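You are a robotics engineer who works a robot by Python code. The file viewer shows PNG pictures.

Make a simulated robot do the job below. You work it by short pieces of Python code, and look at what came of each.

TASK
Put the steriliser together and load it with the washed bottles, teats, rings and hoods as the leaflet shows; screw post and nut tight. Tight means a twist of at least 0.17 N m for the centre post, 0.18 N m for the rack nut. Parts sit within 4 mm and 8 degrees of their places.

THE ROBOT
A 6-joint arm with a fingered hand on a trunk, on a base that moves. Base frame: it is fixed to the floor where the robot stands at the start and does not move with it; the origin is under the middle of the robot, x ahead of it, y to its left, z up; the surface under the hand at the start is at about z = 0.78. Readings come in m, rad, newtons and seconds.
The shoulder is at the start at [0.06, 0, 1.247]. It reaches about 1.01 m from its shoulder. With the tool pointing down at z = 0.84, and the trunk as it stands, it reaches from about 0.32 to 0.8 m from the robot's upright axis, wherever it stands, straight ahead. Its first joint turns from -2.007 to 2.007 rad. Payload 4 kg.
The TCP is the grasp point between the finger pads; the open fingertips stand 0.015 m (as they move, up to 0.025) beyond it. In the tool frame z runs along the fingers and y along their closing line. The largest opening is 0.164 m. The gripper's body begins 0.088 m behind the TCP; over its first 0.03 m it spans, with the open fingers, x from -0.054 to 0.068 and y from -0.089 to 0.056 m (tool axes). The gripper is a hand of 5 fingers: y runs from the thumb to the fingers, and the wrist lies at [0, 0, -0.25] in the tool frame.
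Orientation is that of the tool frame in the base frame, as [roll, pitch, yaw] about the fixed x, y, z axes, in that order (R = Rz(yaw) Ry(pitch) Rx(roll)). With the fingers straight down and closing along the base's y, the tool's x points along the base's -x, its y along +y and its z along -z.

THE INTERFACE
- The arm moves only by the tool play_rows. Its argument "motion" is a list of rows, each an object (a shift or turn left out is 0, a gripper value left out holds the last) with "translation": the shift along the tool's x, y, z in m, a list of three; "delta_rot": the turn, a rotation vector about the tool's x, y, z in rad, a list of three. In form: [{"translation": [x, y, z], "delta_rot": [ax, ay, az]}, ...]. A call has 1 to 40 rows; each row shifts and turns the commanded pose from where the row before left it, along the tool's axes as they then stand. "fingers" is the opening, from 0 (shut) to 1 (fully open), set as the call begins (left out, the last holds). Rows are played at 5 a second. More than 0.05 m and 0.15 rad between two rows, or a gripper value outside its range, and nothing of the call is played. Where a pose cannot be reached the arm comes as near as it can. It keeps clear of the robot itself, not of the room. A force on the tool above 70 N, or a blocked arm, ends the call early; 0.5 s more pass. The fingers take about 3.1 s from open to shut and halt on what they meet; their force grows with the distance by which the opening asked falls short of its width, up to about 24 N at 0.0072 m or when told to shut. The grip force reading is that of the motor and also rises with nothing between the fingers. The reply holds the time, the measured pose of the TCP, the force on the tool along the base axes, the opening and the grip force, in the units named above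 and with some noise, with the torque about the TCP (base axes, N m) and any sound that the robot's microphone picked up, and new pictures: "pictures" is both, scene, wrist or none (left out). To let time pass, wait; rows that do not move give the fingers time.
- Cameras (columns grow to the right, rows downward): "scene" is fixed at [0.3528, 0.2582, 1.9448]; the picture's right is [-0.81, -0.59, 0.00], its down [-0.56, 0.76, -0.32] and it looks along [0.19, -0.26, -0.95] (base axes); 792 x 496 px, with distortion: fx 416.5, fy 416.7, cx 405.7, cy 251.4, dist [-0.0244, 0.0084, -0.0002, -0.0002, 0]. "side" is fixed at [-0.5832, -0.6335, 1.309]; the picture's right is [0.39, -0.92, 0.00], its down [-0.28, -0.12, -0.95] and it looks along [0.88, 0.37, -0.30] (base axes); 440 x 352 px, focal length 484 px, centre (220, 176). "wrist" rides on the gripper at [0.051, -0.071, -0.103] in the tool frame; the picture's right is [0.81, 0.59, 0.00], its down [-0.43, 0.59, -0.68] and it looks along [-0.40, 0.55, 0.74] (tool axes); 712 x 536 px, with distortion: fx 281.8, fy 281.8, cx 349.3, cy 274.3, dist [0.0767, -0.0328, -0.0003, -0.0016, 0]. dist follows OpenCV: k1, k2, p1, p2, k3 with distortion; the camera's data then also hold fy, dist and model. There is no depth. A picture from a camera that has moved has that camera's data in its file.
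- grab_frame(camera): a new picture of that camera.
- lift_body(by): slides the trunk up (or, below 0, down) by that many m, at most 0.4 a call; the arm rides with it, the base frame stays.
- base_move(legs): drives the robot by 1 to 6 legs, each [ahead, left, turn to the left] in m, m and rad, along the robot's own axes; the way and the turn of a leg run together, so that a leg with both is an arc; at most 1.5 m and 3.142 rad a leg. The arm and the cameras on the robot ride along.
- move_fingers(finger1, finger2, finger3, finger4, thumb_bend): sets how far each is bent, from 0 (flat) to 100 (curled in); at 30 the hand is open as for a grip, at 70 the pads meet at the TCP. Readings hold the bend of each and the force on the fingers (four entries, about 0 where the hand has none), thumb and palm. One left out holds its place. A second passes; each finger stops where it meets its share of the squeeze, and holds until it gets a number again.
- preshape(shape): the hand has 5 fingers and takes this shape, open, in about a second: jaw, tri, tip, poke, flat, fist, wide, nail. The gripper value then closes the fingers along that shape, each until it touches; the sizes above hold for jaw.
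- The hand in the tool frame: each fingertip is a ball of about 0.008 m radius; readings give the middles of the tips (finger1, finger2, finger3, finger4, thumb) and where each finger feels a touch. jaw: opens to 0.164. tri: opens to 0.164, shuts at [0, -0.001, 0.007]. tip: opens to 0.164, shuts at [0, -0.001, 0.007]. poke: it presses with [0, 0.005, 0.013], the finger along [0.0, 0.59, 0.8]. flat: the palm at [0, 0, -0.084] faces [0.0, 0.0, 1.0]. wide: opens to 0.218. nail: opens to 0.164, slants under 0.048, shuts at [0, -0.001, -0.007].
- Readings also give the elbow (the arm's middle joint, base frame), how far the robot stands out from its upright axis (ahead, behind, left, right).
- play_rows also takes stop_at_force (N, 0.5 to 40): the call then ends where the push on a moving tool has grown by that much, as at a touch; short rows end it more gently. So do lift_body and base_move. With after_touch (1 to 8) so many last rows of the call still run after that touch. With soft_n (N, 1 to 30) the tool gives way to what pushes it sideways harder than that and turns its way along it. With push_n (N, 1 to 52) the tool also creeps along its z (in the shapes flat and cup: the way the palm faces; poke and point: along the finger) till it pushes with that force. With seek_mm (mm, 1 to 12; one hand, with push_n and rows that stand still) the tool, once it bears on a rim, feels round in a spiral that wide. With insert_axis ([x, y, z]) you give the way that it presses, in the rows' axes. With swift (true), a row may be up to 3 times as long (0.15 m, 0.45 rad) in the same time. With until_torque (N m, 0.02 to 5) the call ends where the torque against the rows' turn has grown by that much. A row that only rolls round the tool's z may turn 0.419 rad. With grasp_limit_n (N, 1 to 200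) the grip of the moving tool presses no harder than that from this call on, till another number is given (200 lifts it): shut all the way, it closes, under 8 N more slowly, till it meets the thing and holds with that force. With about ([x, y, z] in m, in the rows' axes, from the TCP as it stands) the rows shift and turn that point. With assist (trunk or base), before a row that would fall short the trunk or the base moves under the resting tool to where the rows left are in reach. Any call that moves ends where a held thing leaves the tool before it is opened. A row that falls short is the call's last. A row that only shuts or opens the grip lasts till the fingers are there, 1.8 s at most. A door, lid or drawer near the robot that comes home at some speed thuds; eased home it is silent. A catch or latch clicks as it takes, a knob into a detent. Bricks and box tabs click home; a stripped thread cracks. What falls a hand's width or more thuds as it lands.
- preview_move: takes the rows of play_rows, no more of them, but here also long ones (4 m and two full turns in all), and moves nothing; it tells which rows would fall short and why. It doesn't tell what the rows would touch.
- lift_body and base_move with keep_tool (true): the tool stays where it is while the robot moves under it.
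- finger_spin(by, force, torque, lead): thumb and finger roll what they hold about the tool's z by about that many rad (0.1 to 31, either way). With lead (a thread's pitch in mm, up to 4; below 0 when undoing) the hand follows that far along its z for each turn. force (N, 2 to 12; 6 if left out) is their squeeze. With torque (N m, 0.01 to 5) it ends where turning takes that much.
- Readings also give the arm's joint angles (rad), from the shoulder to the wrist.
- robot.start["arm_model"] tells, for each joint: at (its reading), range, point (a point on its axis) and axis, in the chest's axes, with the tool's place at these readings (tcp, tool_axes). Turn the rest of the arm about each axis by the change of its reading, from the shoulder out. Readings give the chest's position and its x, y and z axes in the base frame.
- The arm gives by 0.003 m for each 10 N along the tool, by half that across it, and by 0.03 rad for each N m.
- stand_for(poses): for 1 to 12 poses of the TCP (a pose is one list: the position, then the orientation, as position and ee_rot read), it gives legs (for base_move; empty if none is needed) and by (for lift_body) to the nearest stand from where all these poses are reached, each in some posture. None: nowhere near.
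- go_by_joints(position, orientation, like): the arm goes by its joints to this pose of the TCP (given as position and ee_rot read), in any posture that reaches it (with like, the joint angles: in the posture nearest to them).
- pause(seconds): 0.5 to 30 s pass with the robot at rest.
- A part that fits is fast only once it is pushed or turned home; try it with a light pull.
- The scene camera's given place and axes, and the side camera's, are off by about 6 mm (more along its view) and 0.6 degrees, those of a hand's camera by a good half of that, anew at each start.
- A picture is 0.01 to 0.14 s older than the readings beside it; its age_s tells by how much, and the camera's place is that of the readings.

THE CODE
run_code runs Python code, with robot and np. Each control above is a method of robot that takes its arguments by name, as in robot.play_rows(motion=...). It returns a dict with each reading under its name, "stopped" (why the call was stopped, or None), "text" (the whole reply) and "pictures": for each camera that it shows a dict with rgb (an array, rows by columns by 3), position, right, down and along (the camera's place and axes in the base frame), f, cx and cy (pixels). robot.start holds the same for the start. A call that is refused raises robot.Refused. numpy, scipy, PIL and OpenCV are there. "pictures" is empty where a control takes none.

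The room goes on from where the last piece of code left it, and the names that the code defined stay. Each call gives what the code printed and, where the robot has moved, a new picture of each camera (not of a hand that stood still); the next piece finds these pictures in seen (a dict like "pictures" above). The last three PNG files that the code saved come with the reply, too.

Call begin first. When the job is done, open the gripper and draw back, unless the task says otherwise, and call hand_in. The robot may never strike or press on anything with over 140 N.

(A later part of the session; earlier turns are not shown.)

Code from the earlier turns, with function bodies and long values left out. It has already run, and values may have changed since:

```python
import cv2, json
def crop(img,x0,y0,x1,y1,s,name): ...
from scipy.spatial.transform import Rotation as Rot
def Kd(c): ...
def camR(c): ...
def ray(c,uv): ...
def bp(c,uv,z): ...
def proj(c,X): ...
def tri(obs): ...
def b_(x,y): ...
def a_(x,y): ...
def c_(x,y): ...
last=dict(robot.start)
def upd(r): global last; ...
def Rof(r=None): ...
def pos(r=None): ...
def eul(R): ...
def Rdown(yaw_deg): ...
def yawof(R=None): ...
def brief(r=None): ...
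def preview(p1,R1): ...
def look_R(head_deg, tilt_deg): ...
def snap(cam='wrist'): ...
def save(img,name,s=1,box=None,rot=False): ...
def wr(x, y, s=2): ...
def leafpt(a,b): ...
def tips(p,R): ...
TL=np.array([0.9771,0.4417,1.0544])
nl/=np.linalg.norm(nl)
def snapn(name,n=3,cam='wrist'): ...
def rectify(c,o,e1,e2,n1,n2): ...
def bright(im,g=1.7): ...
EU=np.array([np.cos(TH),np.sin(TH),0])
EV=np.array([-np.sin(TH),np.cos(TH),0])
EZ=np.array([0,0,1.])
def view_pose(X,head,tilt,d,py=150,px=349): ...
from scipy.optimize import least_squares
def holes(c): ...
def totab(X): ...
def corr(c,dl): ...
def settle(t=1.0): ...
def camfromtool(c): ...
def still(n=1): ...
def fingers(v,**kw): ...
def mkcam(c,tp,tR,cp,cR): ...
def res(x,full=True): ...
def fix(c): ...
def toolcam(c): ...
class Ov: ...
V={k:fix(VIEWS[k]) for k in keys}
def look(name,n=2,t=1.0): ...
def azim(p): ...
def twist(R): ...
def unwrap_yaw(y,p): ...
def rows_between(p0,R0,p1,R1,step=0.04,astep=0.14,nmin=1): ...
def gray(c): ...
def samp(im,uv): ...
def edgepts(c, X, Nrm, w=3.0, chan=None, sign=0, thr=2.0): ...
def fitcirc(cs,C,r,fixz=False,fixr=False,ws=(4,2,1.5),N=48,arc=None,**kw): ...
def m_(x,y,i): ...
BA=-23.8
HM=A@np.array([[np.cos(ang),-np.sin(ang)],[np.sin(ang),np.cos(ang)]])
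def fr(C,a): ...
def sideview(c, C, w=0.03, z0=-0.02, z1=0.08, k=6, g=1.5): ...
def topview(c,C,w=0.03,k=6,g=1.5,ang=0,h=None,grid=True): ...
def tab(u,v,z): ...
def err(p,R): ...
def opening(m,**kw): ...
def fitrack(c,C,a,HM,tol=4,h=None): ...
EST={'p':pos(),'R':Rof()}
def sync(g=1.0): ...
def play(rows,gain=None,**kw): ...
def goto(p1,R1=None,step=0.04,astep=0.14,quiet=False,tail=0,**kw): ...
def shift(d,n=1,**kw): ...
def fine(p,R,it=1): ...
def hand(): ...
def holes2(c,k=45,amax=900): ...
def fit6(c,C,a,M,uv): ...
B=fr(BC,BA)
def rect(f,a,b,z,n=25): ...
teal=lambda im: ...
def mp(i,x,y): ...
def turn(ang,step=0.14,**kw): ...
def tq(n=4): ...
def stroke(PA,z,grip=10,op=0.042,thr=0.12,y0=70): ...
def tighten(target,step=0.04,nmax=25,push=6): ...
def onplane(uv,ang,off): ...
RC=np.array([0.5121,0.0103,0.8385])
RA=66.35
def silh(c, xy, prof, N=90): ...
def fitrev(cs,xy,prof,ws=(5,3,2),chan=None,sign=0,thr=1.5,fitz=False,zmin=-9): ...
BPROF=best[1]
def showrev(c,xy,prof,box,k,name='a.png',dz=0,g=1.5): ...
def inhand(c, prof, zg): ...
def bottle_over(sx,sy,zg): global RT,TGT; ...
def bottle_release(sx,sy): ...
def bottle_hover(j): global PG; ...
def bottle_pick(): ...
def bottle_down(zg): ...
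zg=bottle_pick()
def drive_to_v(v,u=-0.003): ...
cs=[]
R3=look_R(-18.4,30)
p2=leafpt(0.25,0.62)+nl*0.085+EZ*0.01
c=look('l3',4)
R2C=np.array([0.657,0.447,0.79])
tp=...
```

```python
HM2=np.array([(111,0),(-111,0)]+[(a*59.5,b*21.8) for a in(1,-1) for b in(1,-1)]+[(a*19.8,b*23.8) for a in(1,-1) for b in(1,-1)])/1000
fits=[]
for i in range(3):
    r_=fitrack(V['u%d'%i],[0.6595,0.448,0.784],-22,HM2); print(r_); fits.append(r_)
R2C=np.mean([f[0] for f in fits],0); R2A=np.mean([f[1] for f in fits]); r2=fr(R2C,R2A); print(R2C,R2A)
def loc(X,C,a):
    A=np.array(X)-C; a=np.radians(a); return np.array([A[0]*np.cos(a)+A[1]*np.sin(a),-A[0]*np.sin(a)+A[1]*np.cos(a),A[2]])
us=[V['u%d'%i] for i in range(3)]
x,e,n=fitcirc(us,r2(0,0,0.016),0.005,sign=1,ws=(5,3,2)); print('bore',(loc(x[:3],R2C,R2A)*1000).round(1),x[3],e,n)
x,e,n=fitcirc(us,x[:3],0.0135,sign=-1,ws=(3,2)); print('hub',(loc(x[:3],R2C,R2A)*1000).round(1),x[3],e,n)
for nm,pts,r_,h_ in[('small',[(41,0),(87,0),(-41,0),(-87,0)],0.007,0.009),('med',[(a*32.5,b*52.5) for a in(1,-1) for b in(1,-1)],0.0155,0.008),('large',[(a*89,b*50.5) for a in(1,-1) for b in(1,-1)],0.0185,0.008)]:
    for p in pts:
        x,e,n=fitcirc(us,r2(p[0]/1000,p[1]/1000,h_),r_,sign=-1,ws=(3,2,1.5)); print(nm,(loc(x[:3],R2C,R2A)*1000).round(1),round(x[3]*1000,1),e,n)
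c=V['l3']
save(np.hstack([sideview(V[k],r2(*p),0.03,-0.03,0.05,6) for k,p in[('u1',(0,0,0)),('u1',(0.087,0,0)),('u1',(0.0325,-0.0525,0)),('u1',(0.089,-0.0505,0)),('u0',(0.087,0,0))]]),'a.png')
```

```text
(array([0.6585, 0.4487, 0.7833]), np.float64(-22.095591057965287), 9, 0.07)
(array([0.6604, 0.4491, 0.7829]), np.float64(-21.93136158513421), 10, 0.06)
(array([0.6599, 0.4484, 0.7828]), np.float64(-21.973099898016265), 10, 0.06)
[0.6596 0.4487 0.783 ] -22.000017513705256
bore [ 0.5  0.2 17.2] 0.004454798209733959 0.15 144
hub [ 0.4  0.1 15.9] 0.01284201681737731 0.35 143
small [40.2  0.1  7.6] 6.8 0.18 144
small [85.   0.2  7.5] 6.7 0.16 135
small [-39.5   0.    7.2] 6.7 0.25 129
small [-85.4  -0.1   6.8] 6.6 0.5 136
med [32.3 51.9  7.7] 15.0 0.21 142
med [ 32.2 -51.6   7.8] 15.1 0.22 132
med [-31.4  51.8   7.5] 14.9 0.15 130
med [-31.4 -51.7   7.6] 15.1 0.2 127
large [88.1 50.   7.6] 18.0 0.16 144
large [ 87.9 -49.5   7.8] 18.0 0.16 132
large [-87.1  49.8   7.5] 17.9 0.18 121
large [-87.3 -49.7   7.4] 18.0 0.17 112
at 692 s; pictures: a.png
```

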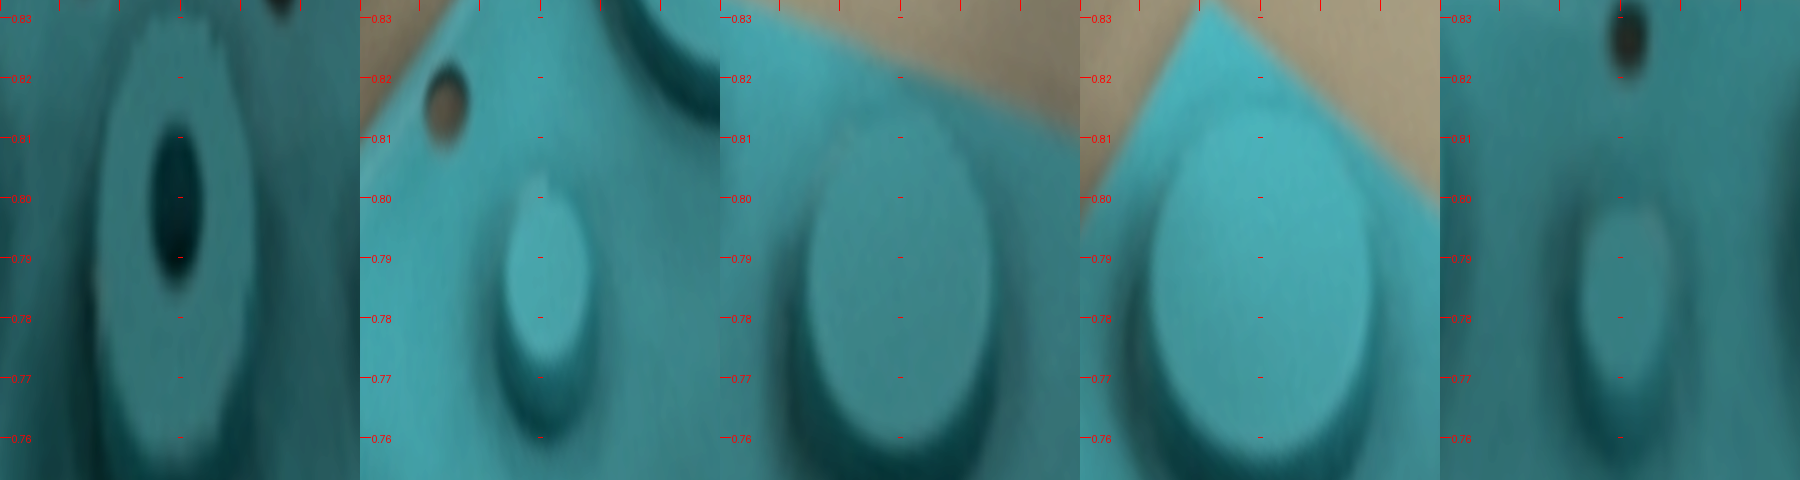

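```python
R2C=r2(0.0004,0,0.0003); r2=fr(R2C,R2A)
goto(np.r_[EST['p'][:2],0.96],quiet=True)
upd(robot.preshape(shape='jaw')); opening(0.036)
RG=Rdown(R2A-90-54.1)
goto(np.r_[R2C[:2],0.93],RG,quiet=True)
goto(np.r_[R2C[:2],0.85],RG,step=0.02,quiet=True); print(fine(np.r_[R2C[:2],0.85],RG))
c=look('u3',2,0); print(fitrack(c,R2C,R2A,HM2,h=holes2(c,31,400)),R2C,pos())
```

```text
(array([-1. , -0.3,  0.3]), array([-0.07,  0.16, -0.08]))
(array([0.6603, 0.4486, 0.7819]), np.float64(-22.01783253086068), 6, 0.03) [0.66   0.4486 0.7833] [0.661  0.4489 0.8497]
at 704 s; pictures: scene, wrist, side
```

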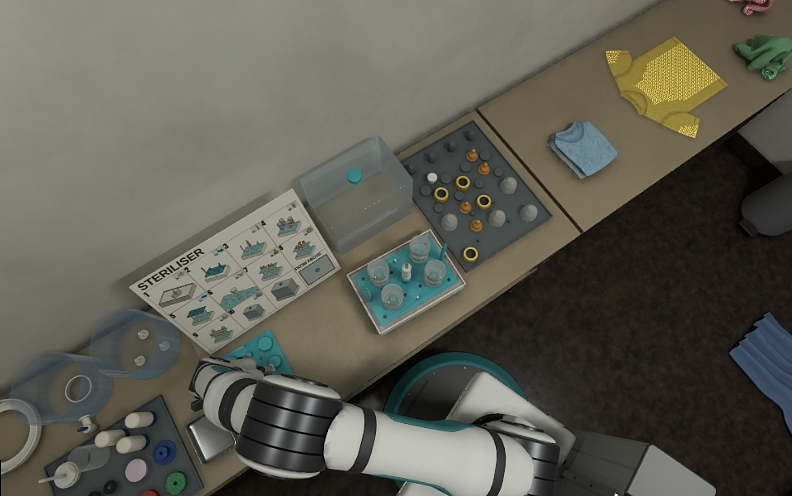

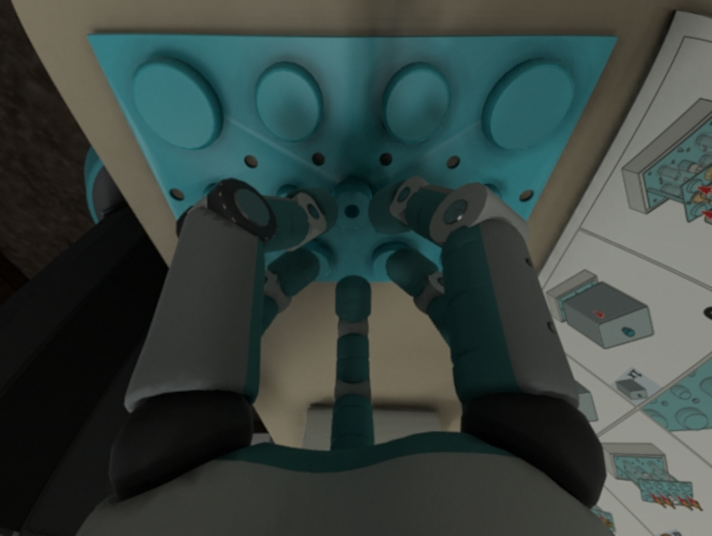

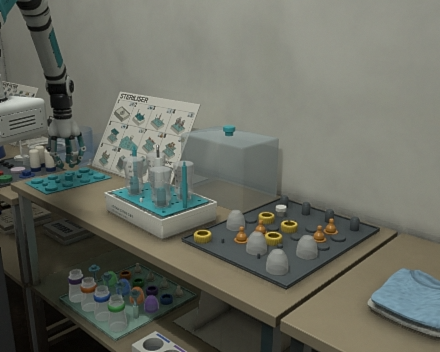

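```python
goto(np.r_[R2C[:2],0.808],RG,step=0.008,stop_at_force=3,quiet=True)
goto(np.r_[R2C[:2],0.795],RG,step=0.001,stop_at_force=2.5); settle(0.5); hand(); zt=pos()[2]
shift([0,0,0.0015]); settle(0.5); hand(); print(pos())
fingers(0.0,grasp_limit_n=5); settle(); hand()
fingers(0.0,grasp_limit_n=16); settle(1.5); hand(); zg=pos()[2]
shift([0,0,0.02],5); settle(); hand(); c=look('u4',2,0)
```

```text
t 709.2 p [0.6582 0.4505 0.8009] yaw -166.0 z [ 0.003  0.001 -1.   ] F [1.1, 0.5, 0.9] T [0.01, 0.01, -0.02] open 0.0364 ff [0.2, 0.1, 0.4, 0.0, 0.0, 0.0] q [-0.382, 1.051, 0.0, 1.593, 0.002, 0.492, 1.709] STOP: stopped in row 11: the force on the tool changed by as much as was asked; the commanded pose now lies on the row's line, as far along as the tool got
open 0.0371 grip 0.0 ff [0.1, 0.0, 0.4, 0.0, 0.0, 0.0] r [26.4 25.9 26.1 26.1 25.7] z [6.9 7.1 6.7 5.5 6.2] F [-0.03, 0.18, -0.02] T [0.0, -0.03, 0.02]
open 0.0371 grip 0.1 ff [0.0, 0.0, 0.1, 0.1, 0.0, 0.1] r [26.4 25.9 26.1 26.1 25.7] z [6.9 7.1 6.7 5.5 6.2] F [0.53, 0.01, 0.3] T [0.0, 0.03, -0.02]
[0.6586 0.4508 0.801 ]
open 0.0186 grip 4.8 ff [5.0, 5.6, 5.5, 4.8, 5.4, 0.1] r [19.3 17.8 18.3 18.2 17.7] z [6.2 7.2 6.7 6.4 6.9] F [0.08, 0.09, 0.22] T [0.02, -0.02, 0.0]
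open 0.0198 grip 16.6 ff [14.8, 15.3, 14.7, 13.5, 14.9, 0.0] r [17.3 18.5 18.3 16.6 16.6] z [6.9 6.5 6.7 5.2 5.7] F [-0.04, -0.22, -0.07] T [0.0, -0.02, 0.01]
open 0.0199 grip 16.1 ff [15.5, 15.6, 14.8, 13.4, 15.3, 0.0] r [17.3 18.5 18.2 16.2 16.6] z [6.9 6.5 6.7 5.8 5.7] F [-0.15, 0.05, -1.78] T [0.02, 0.0, 0.0]
at 718 s; pictures: scene, wrist, side
```

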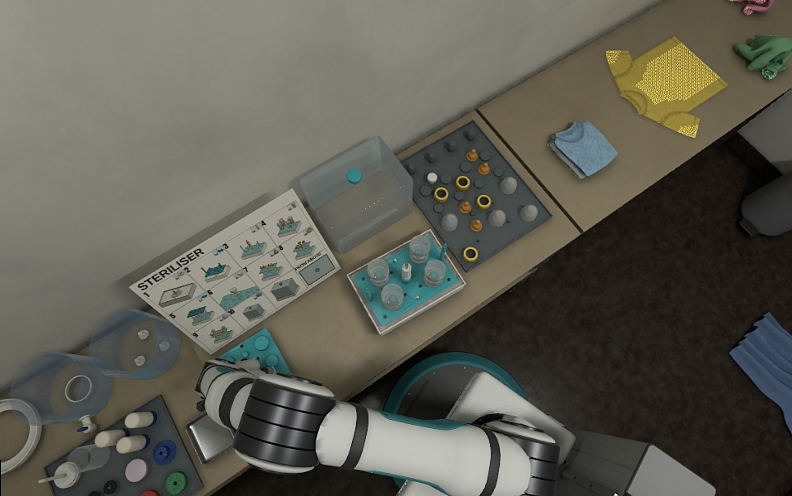

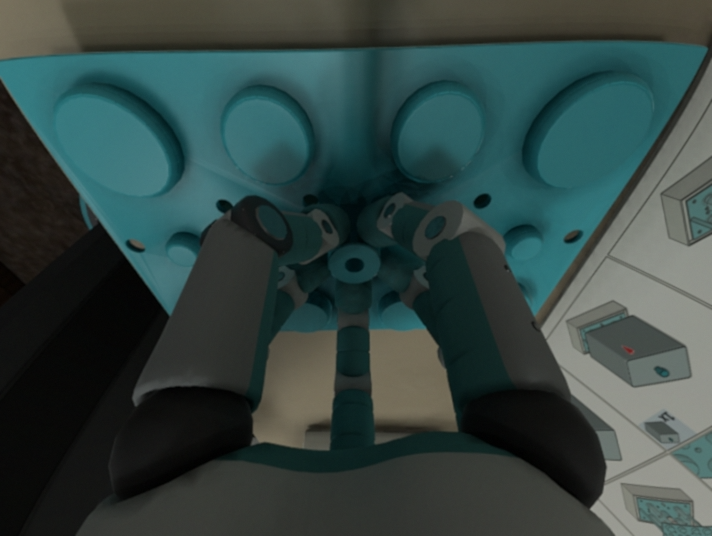

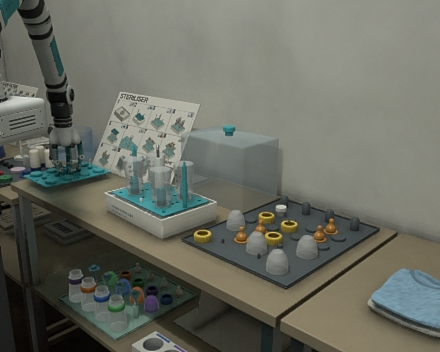

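```python
goto(np.r_[R2C[:2]-0.02*EU[:2],1.05],RG,step=0.02,quiet=True)
RB=Rdown(RA-90-54.1-1.0)
goto(np.r_[RC[:2],1.05],RB,step=0.02,astep=0.08,quiet=True)
goto(np.r_[RC[:2],1.02],RB,step=0.01,quiet=True); print(fine(np.r_[RC[:2],1.02],RB)); hand()
c=look('u5',3,0)
def circpts(C,r,N=36,sgn=1):
    t=np.linspace(0,2*np.pi,N,endpoint=False); D=np.c_[np.cos(t),np.sin(t),0*t]; return np.array(C)+r*D,D*sgn
def model2():
    Ps=[];Ns=[]
    for a in(1,-1):
        for p,n in [circpts((a*0.0852,0,0.0076),0.0068,16),circpts((a*0.111,0,0),0.0042,16,-1)]+[circpts((a*0.0318,b*0.0518,0.0076),0.015) for b in(1,-1)]+[circpts((a*0.0876,b*0.0498,0.0076),0.018) for b in(1,-1)]+[circpts((a*0.0595,b*0.0218,0),0.004,16,-1) for b in(1,-1)]:
            Ps.append(p);Ns.append(n)
    p,n=circpts((0,0,0.0168),0.0046,32,-1);Ps.append(p);Ns.append(n)
    return np.concatenate(Ps),np.concatenate(Ns)
FM=np.zeros((536,712),np.uint8)
cv2.fillPoly(FM,[np.array([(125,400),(200,225),(232,190),(330,195),(345,240),(325,262),(335,290),(372,290),(385,262),(362,235),(385,190),(470,195),(512,240),(580,400),(610,536),(100,536)],np.int32)],1)
def fitpose(c,C,Rr,MP,MN,mask=None,ws=(6,4,2,1.5),sign=-1,thr=0.8,prior=None):
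    x=np.r_[C,0,0,0]
    def T(x): return Rot.from_rotvec(x[3:]).as_matrix()@Rr
    for w in ws:
        p,n,ok=edgepts(c,x[:3]+MP@T(x).T,MN@T(x).T,w,sign=sign,thr=thr)
        if mask is not None: ok&=samp(mask.astype(float),p)<0.1
        s=least_squares(lambda y:((proj(c,y[:3]+MP[ok]@T(y).T)-p[ok])*n[ok]).sum(1),x,loss='cauchy',f_scale=0.5,x_scale=0.001); x=s.x
    return x[:3],T(x),round(float(np.median(abs(s.fun))),2),int(ok.sum())
MP2,MN2=model2()
Rz=lambda a:Rot.from_euler('z',a,degrees=True).as_matrix()
h=holes2(c,31,400); print(h[(h[:,1]>190)&(h[:,1]<260)&(abs(h[:,0]-353)>110)].round(1))
C,Rr,e,n=fitpose(c,pos()-EZ*0.0185,Rz(RA),MP2,MN2,FM); print(C,Rot.from_matrix(Rr).as_euler('xyz',degrees=True),e,n,(C-pos())*1000)
o=Ov(c,(0,0,712,340),2.4); o.dots(C+MP2@Rr.T,'yellow'); o.dots(rect(B,0.093,0.1335,0.0085,60)); o.save('a.png')
```

```text
(array([ 1. ,  0. , -1.1]), array([-0.04,  0.2 ,  0.01]))
open 0.0201 grip 15.9 ff [16.5, 15.6, 15.6, 14.7, 15.1, 0.0] r [18.8 18.5 17.8 16.5 16.6] z [6.  6.5 6.4 6.6 5.7] F [-0.16, 0.17, -1.81] T [0.0, 0.02, 0.0]
[[481.4 201.1 157.8]
 [223.8 203.2 139.8]
 [571.7 237.3 107.2]
 [133.8 241.7 134.7]
 [582.4 258.3 202.2]]
[0.5115 0.0103 1.0036] [ 0.6853  0.4294 65.7796] 0.44 231 [  0.4386   0.0364 -17.5199]
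at 731 s; pictures: scene, wrist, side, a.png
```

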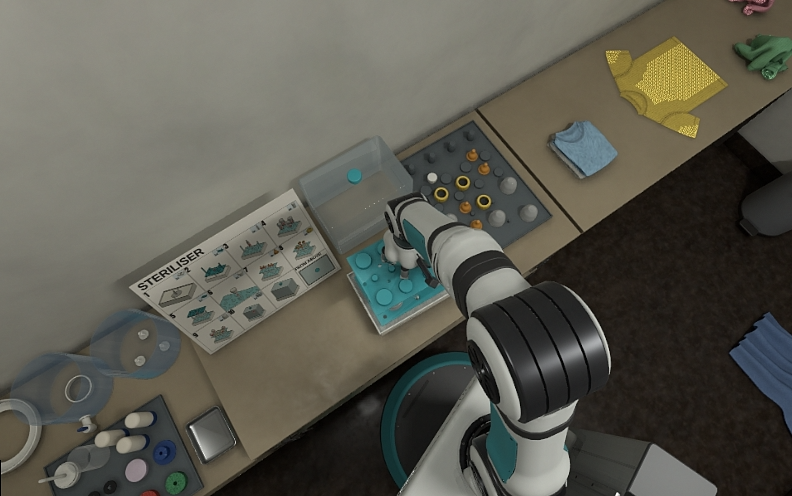

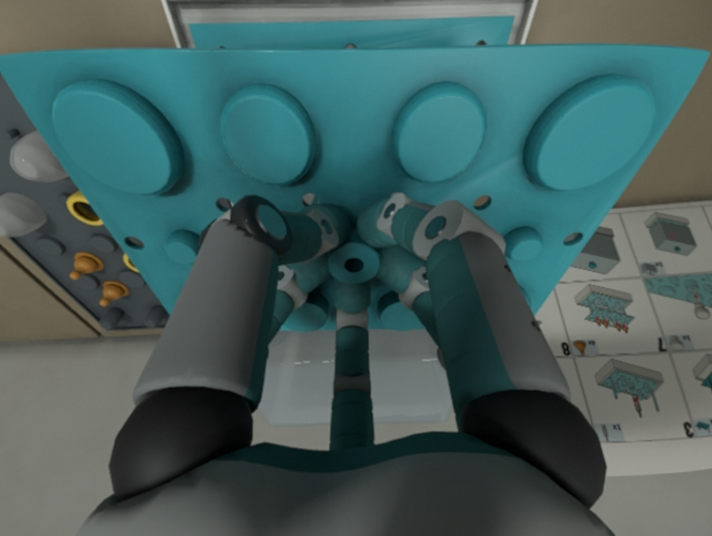

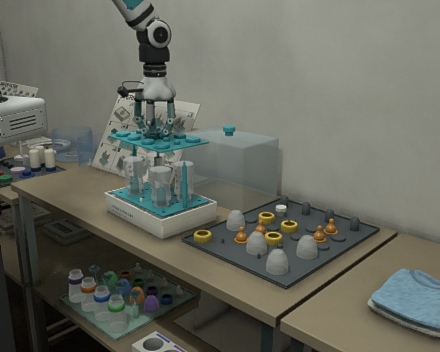

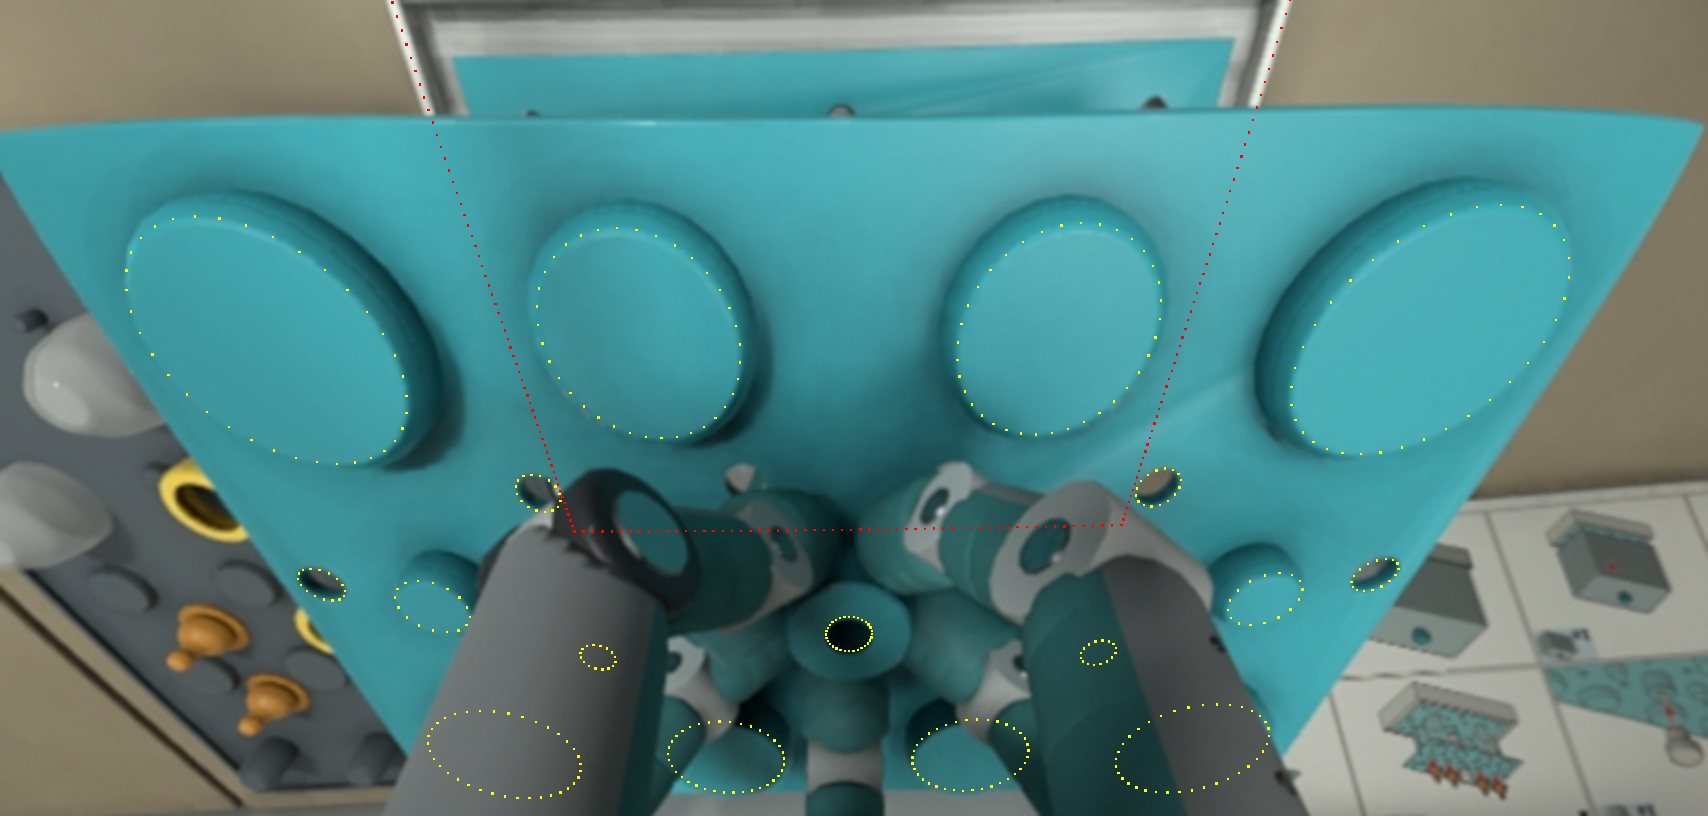

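```python
def reg(c):
    C_,a_,n_,e_=fitrack(c,RC,RA,HM,h=holes2(c,31,400)); M=Rz(RA-a_)
    c2=dict(c); c2['position']=RC+M@(c['position']-C_); c2['right'],c2['down'],c2['along']=(M@camR(c)).T; return c2
K2,K3,P12,P13=[reg(V[k]) for k in('k2','k3','p12','p13')]
cor=[loc(bp(K2,(200+(x+.5)/3-.5,(y+.5)/3-.5),RC[2]),RC,RA) for x,y in[(73,180),(830,177)]]; print(np.array(cor)*1000)
x,e,n=fitcirc([K2,K3,P12,P13],np.r_[RC[:2],0.9505],0.0115,ws=(3,2),sign=-1); print('post shoulder',loc(x[:3],RC,RA)*1000,x[3],e,n)
save(np.hstack([sideview(k,RC,0.015,0.10,0.16,10) for k in(K2,K3,P12,P13)]),'a.png')
oc=[bp(c,o.uv(x,y),RC[2]) for x,y in[(453,57),(1235,38)]]; L=np.linalg.norm(oc[1]-oc[0]); print(oc,L)
L0=np.linalg.norm(cor[1]-cor[0]); zz=c['position'][2]-(c['position'][2]-RC[2])*L0/L
oc=[bp(c,o.uv(x,y),zz) for x,y in[(453,57),(1235,38)]]
aa=np.degrees(np.arctan2(*(oc[1]-oc[0])[[1,0]]))-np.degrees(np.arctan2(*(cor[1]-cor[0])[[1,0]]))
Cl=np.mean(oc,0)-Rz(aa)@np.mean(cor,0); print('lower rack here',Cl,aa)
```

```text
[[-118.6858   76.8071    0.    ]
 [ 118.6203   77.1789    0.    ]]
post shoulder [ -0.7956  -0.4203 111.8556] 0.011274196748128221 0.31 172
[array([ 0.3935, -0.0679,  0.8385]), array([0.4885, 0.1499, 0.8385])] 0.2377036903752771
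lower rack here [0.5115 0.0102 0.839 ] 66.34686701924393
at 731 s; pictures: a.png
```

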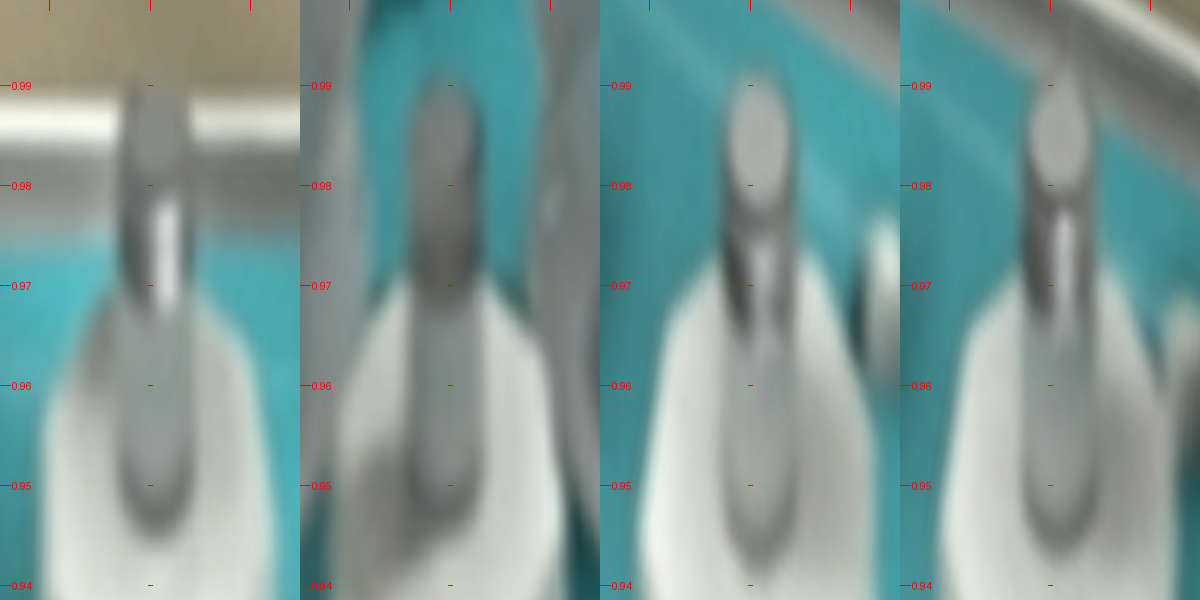

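```python
RB=Rz(0.57)@EST['R']; pt=EST['p']+[0.0,-0.0008,-0.006]
goto(pt,RB,quiet=True); settle(0.6)
goto([pt[0],pt[1],0.990],RB,step=0.0015,stop_at_force=3); settle(); hand(); brief()
c=look('u6',2,0)
save(np.hstack([bright(c['rgbf'][205:285,x0:x0+90],1.8) for x0 in(90,308,528)]),'a.png',6)
```

```text
t 736.5 p [0.5126 0.0097 0.9904] yaw -78.3 z [ 0.003  0.003 -1.   ] F [-0.3, -1.4, -1.3] T [0.01, 0.02, -0.03] open 0.02 ff [16.1, 15.2, 15.4, 14.2, 15.5, 0.0] q [0.564, 0.407, 0.0, 2.145, 0.005, 0.588, -0.771]  
open 0.02 grip 16.5 ff [16.2, 15.2, 15.4, 14.6, 15.6, 0.0] r [17.8 18.1 18.3 17.1 16.6] z [6.4 5.4 7.2 5.8 5.7] F [-0.48, -1.09, -1.58] T [0.0, 0.02, -0.01]
t 737.5 p [0.5127 0.0098 0.9904] yaw -78.3 z [ 0.003  0.003 -1.   ] F [-0.3, -0.8, -1.8] T [0.0, 0.02, -0.01] open 0.02 ff [16.2, 15.2, 15.4, 14.6, 15.6, 0.0] q [0.564, 0.407, 0.0, 2.145, 0.005, 0.588, -0.771]
at 738 s; pictures: scene, wrist, side, a.png
```

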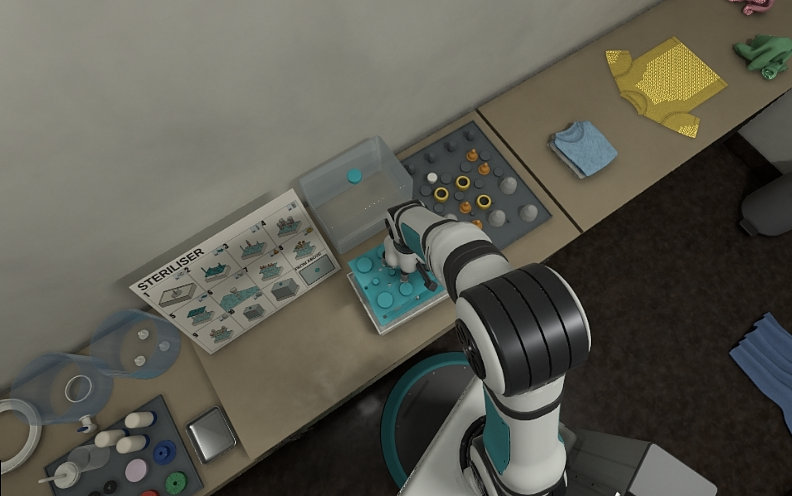

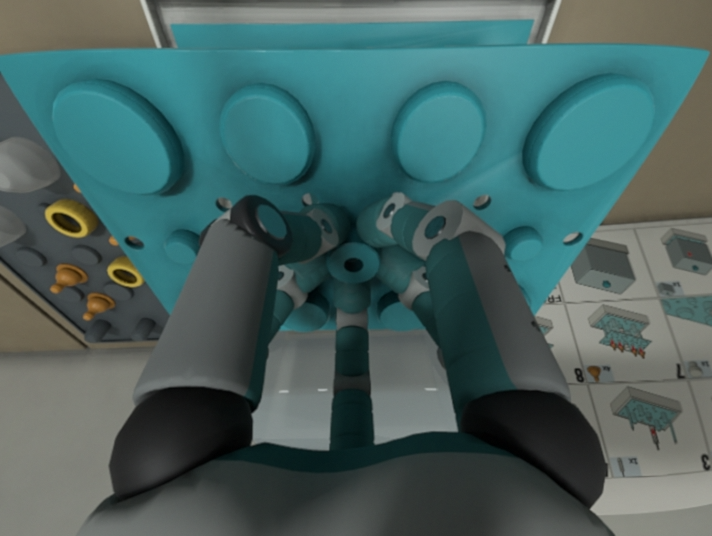

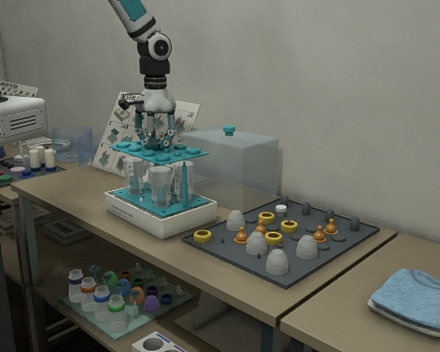

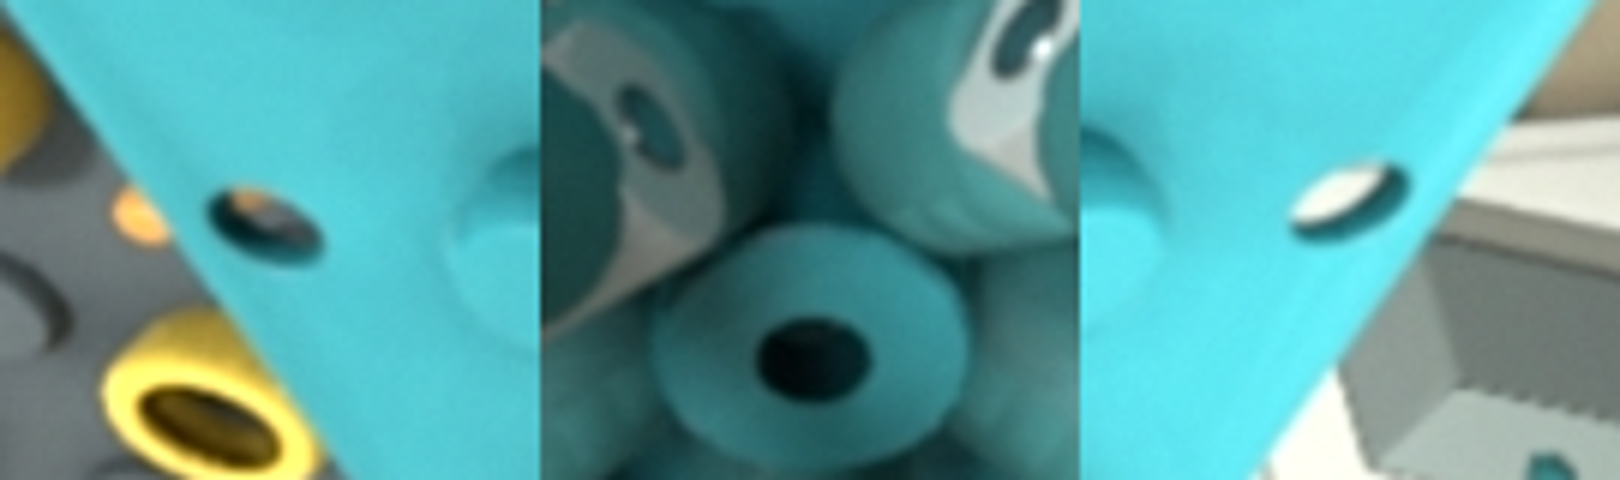

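```python
pt=EST['p']+[-0.0002,-0.0004,0]
goto([pt[0],pt[1],0.965],RB,step=0.0012,stop_at_force=4); settle(); hand(); brief()
c=look('u7',2,0)
save(np.hstack([bright(c['rgbf'][205:305,x0:x0+90],1.8) for x0 in(90,308,528)]),'a.png',6)
```

```text
t 741.6 p [0.5116 0.0095 0.9723] yaw -78.3 z [ 0.004  0.003 -1.   ] F [0.9, -0.7, 0.2] T [0.02, 0.01, -0.01] open 0.0198 ff [16.8, 15.8, 16.2, 14.7, 15.3, 0.0] q [0.567, 0.449, 0.0, 2.142, 0.007, 0.55, -0.777] STOP: stopped in row 18: the force on the tool changed by as much as was asked; the commanded pose now lies on the row's line, as far along as the tool got
open 0.0198 grip 15.9 ff [16.7, 15.9, 16.2, 14.6, 15.4, 0.0] r [18.3 18.1 18.3 17.1 16.6] z [6.8 5.4 7.2 5.8 5.7] F [0.43, -0.14, 0.12] T [0.02, -0.05, 0.02]
t 742.6 p [0.5116 0.0095 0.9723] yaw -78.3 z [ 0.003  0.003 -1.   ] F [1.0, -0.4, -0.2] T [0.02, -0.05, 0.02] open 0.0198 ff [16.7, 15.9, 16.2, 14.6, 15.4, 0.0] q [0.567, 0.449, 0.0, 2.142, 0.007, 0.55, -0.777]
at 743 s; pictures: scene, wrist, side, a.png
```

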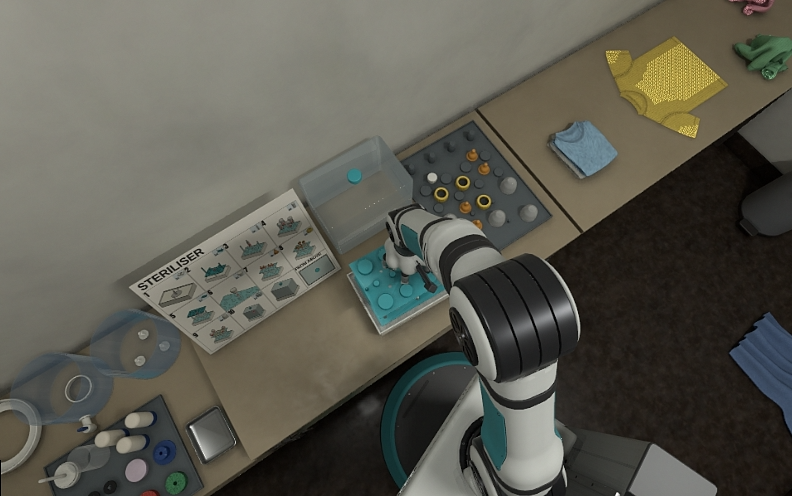

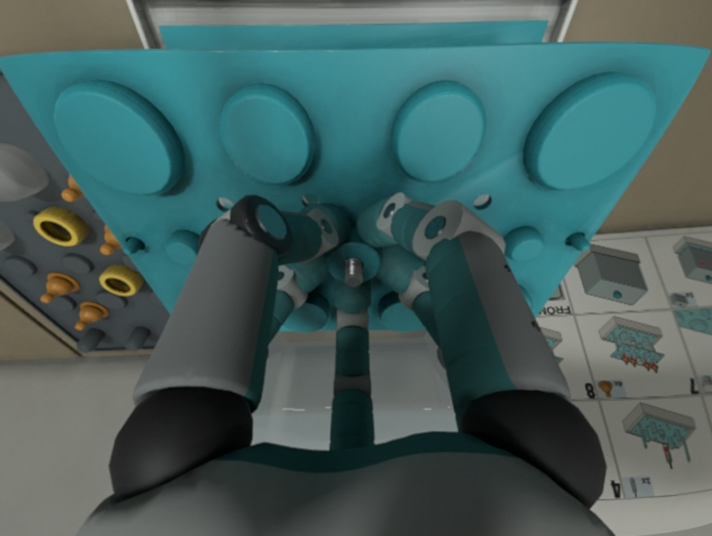

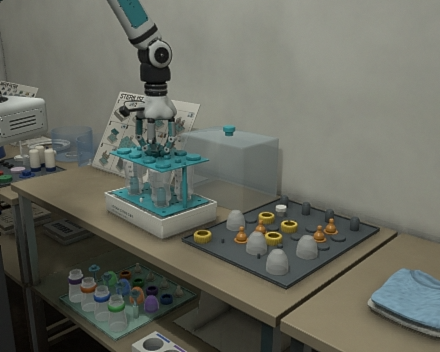

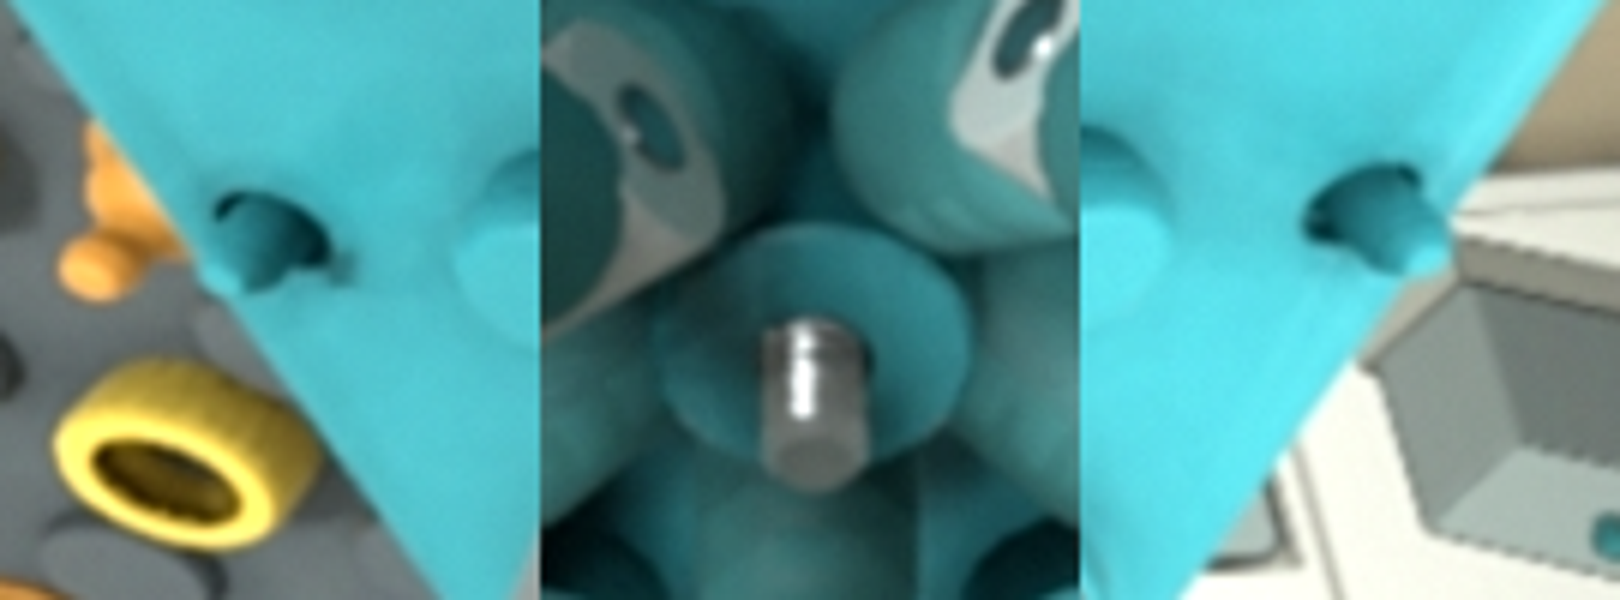

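```python
shift([0,0,-0.002],2,stop_at_force=5); opening(0.036); settle(0.5); sync(1)
goto(np.r_[EST['p'][:2],1.0],step=0.005,quiet=True); goto(np.r_[EST['p'][:2],1.09],step=0.03,quiet=True)
drive_to_v(-0.04)
goto(np.r_[RC[:2],1.09],Rdown(RA-90-54.1),quiet=True); opening(0.05)
c=look('w0'); UC=np.array([0.5121,0.0096,0.9545]); UA=RA
print(fitrack(c,UC,UA,HM2,h=holes2(c,31,400)))
C,Rr,e,n=fitpose(c,UC,Rz(RA),MP2,MN2,FM,ws=(3,2,1.5)); print(C,Rot.from_matrix(Rr).as_euler('xyz',degrees=True),e,n)
NT,e=tri([(V['m1'],mp(1,1377,547)),(V['m2'],mp(2,181,1134)),(V['m3'],mp(3,1370,1041))]); print(NT,totab(NT),e)
goto(tab(0.55,0.0,1.09),Rdown(-74),quiet=True)
goto(tab(0.64,-0.06,1.03),Rdown(-74),quiet=True); goto(tab(0.655,-0.06,0.90),Rdown(-74),step=0.02); c=look('n0')
save(np.hstack([sideview(V[k],[NT[0],NT[1],0.78],0.025,-0.02,0.06,7) for k in('n0','m1','m2','m3','p1')]),'a.png')
save(np.hstack([topview(V[k],NT,0.025,7) for k in('n0','m1','m2','m3','o9')]),'b.png')
```

```text
None [-0.0224, -0.0388, 0.001] [-0.0081 -0.0441  0.    ]
(array([0.5114, 0.0091, 0.9564]), np.float64(66.77839498836298), 4, 0.2)
[0.5119 0.0091 0.9557] [ 0.3279  0.0788 66.6778] 0.21 251
[ 0.6403 -0.3056  0.8062] [ 0.7058 -0.0731  0.8062] [array([-0.1, -0.5]), array([-1. ,  1.2]), array([-0.8, -0.8])]
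t 762.5 p [ 0.5966 -0.2753  0.8997] yaw -73.7 z [ 0.     0.002 -1.   ] F [-0.5, 0.1, -0.4] T [-0.01, -0.01, -0.04] open 0.0517 ff [0.1, 0.1, 0.1, 0.0, 0.1, 0.0] q [0.407, 0.925, 0.0, 1.492, 0.005, 0.721, -0.691]
at 764 s; pictures: scene, wrist, side, a.png, b.png
```

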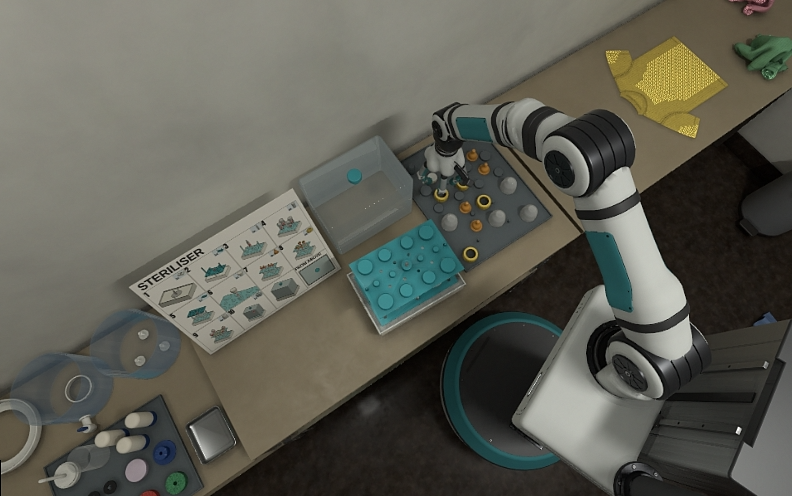

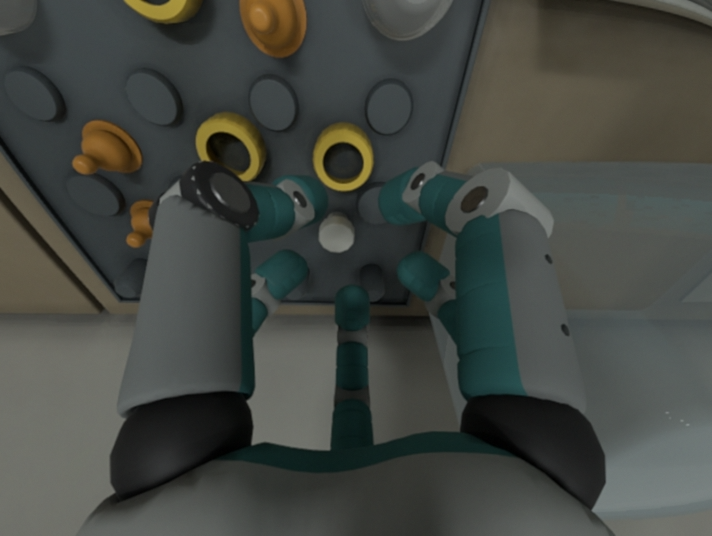

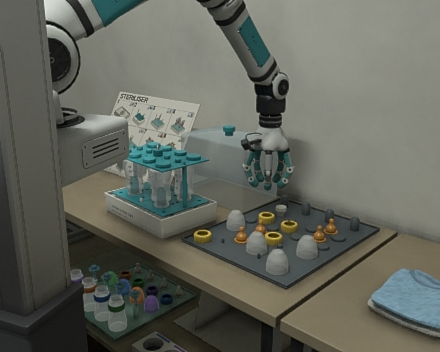

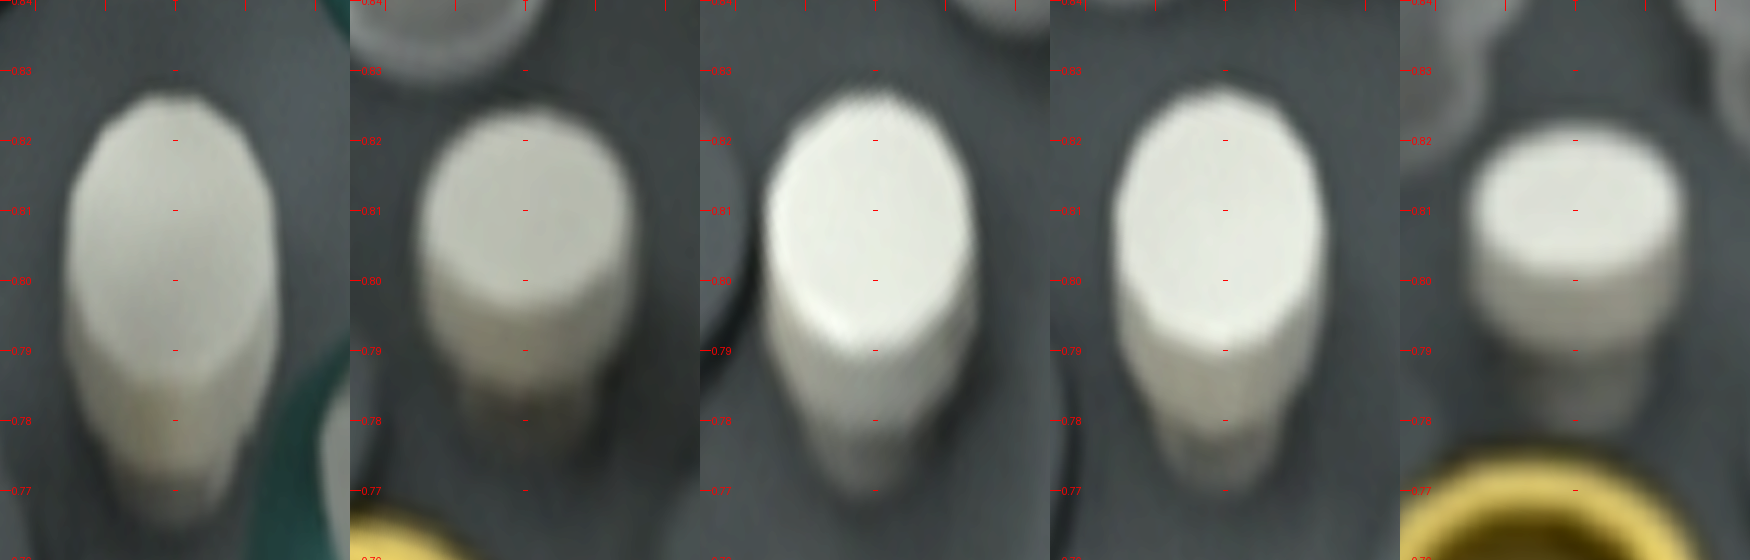

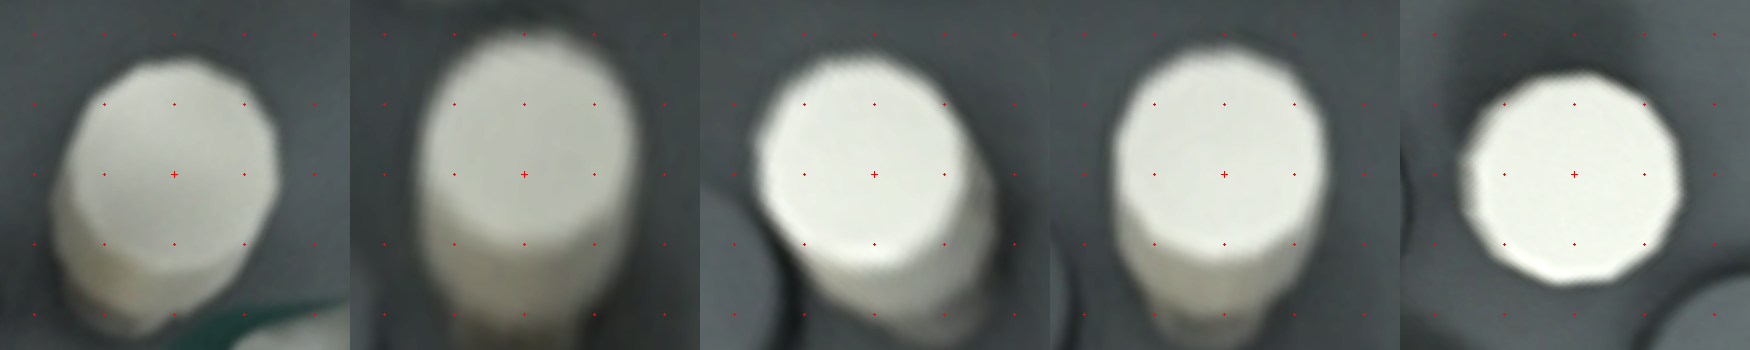

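```python
x,e,n=fitcirc([V[k] for k in('n0','m1','m2','m3','o9','p1')],np.r_[NT[:2],0.81],0.015,sign=-1); print(x,e,n); NT=x[:3]
RN=Rdown(-82); opening(0.042)
goto(np.r_[NT[:2],0.86],RN,step=0.02,quiet=True); print(fine(np.r_[NT[:2],0.86],RN))
c=look('n1',2,0); x,e,n=fitcirc([c],NT,0.015,sign=-1,fixz=True); print(x,e,n,pos())
assert np.linalg.norm(x[:2]-NT[:2])<0.003
p=EST['p']+0.6*np.r_[(x[:2]-pos()[:2]),0]; p[2]=NT[2]+0.001
goto(p,RN,step=0.005,stop_at_force=2.5); c=look('n2'); x,e,n=fitcirc([c],NT,0.015,sign=-1,fixz=True); print(x,e,n,pos(),fitcirc([c],NT,0.0149,sign=-1,fixr=True))
```

```text
[ 0.6397 -0.3048  0.8097  0.0147] 0.39 286
(array([ 0.2, -0.3, -0.7]), array([-0.19,  0.12, -0.09]))
[ 0.6405 -0.3052  0.8097  0.0147] 0.2 35 [ 0.6395 -0.3045  0.8607]
t 770.2 p [ 0.64   -0.3061  0.8117] yaw -81.9 z [ 0.     0.003 -1.   ] F [0.1, 0.0, -0.1] T [-0.02, 0.03, 0.01] open 0.0427 ff [0.1, 0.0, 0.1, 0.1, 0.1, 0.1] q [0.424, 1.232, 0.0, 1.147, 0.009, 0.761, -0.569]  
[ 0.6411 -0.3057  0.8097  0.0148] 0.2 46 [ 0.6402 -0.3056  0.8117] (array([ 0.6418, -0.306 ,  0.8088,  0.0149]), 0.2, 46)
at 771 s; pictures: scene, wrist, side
```

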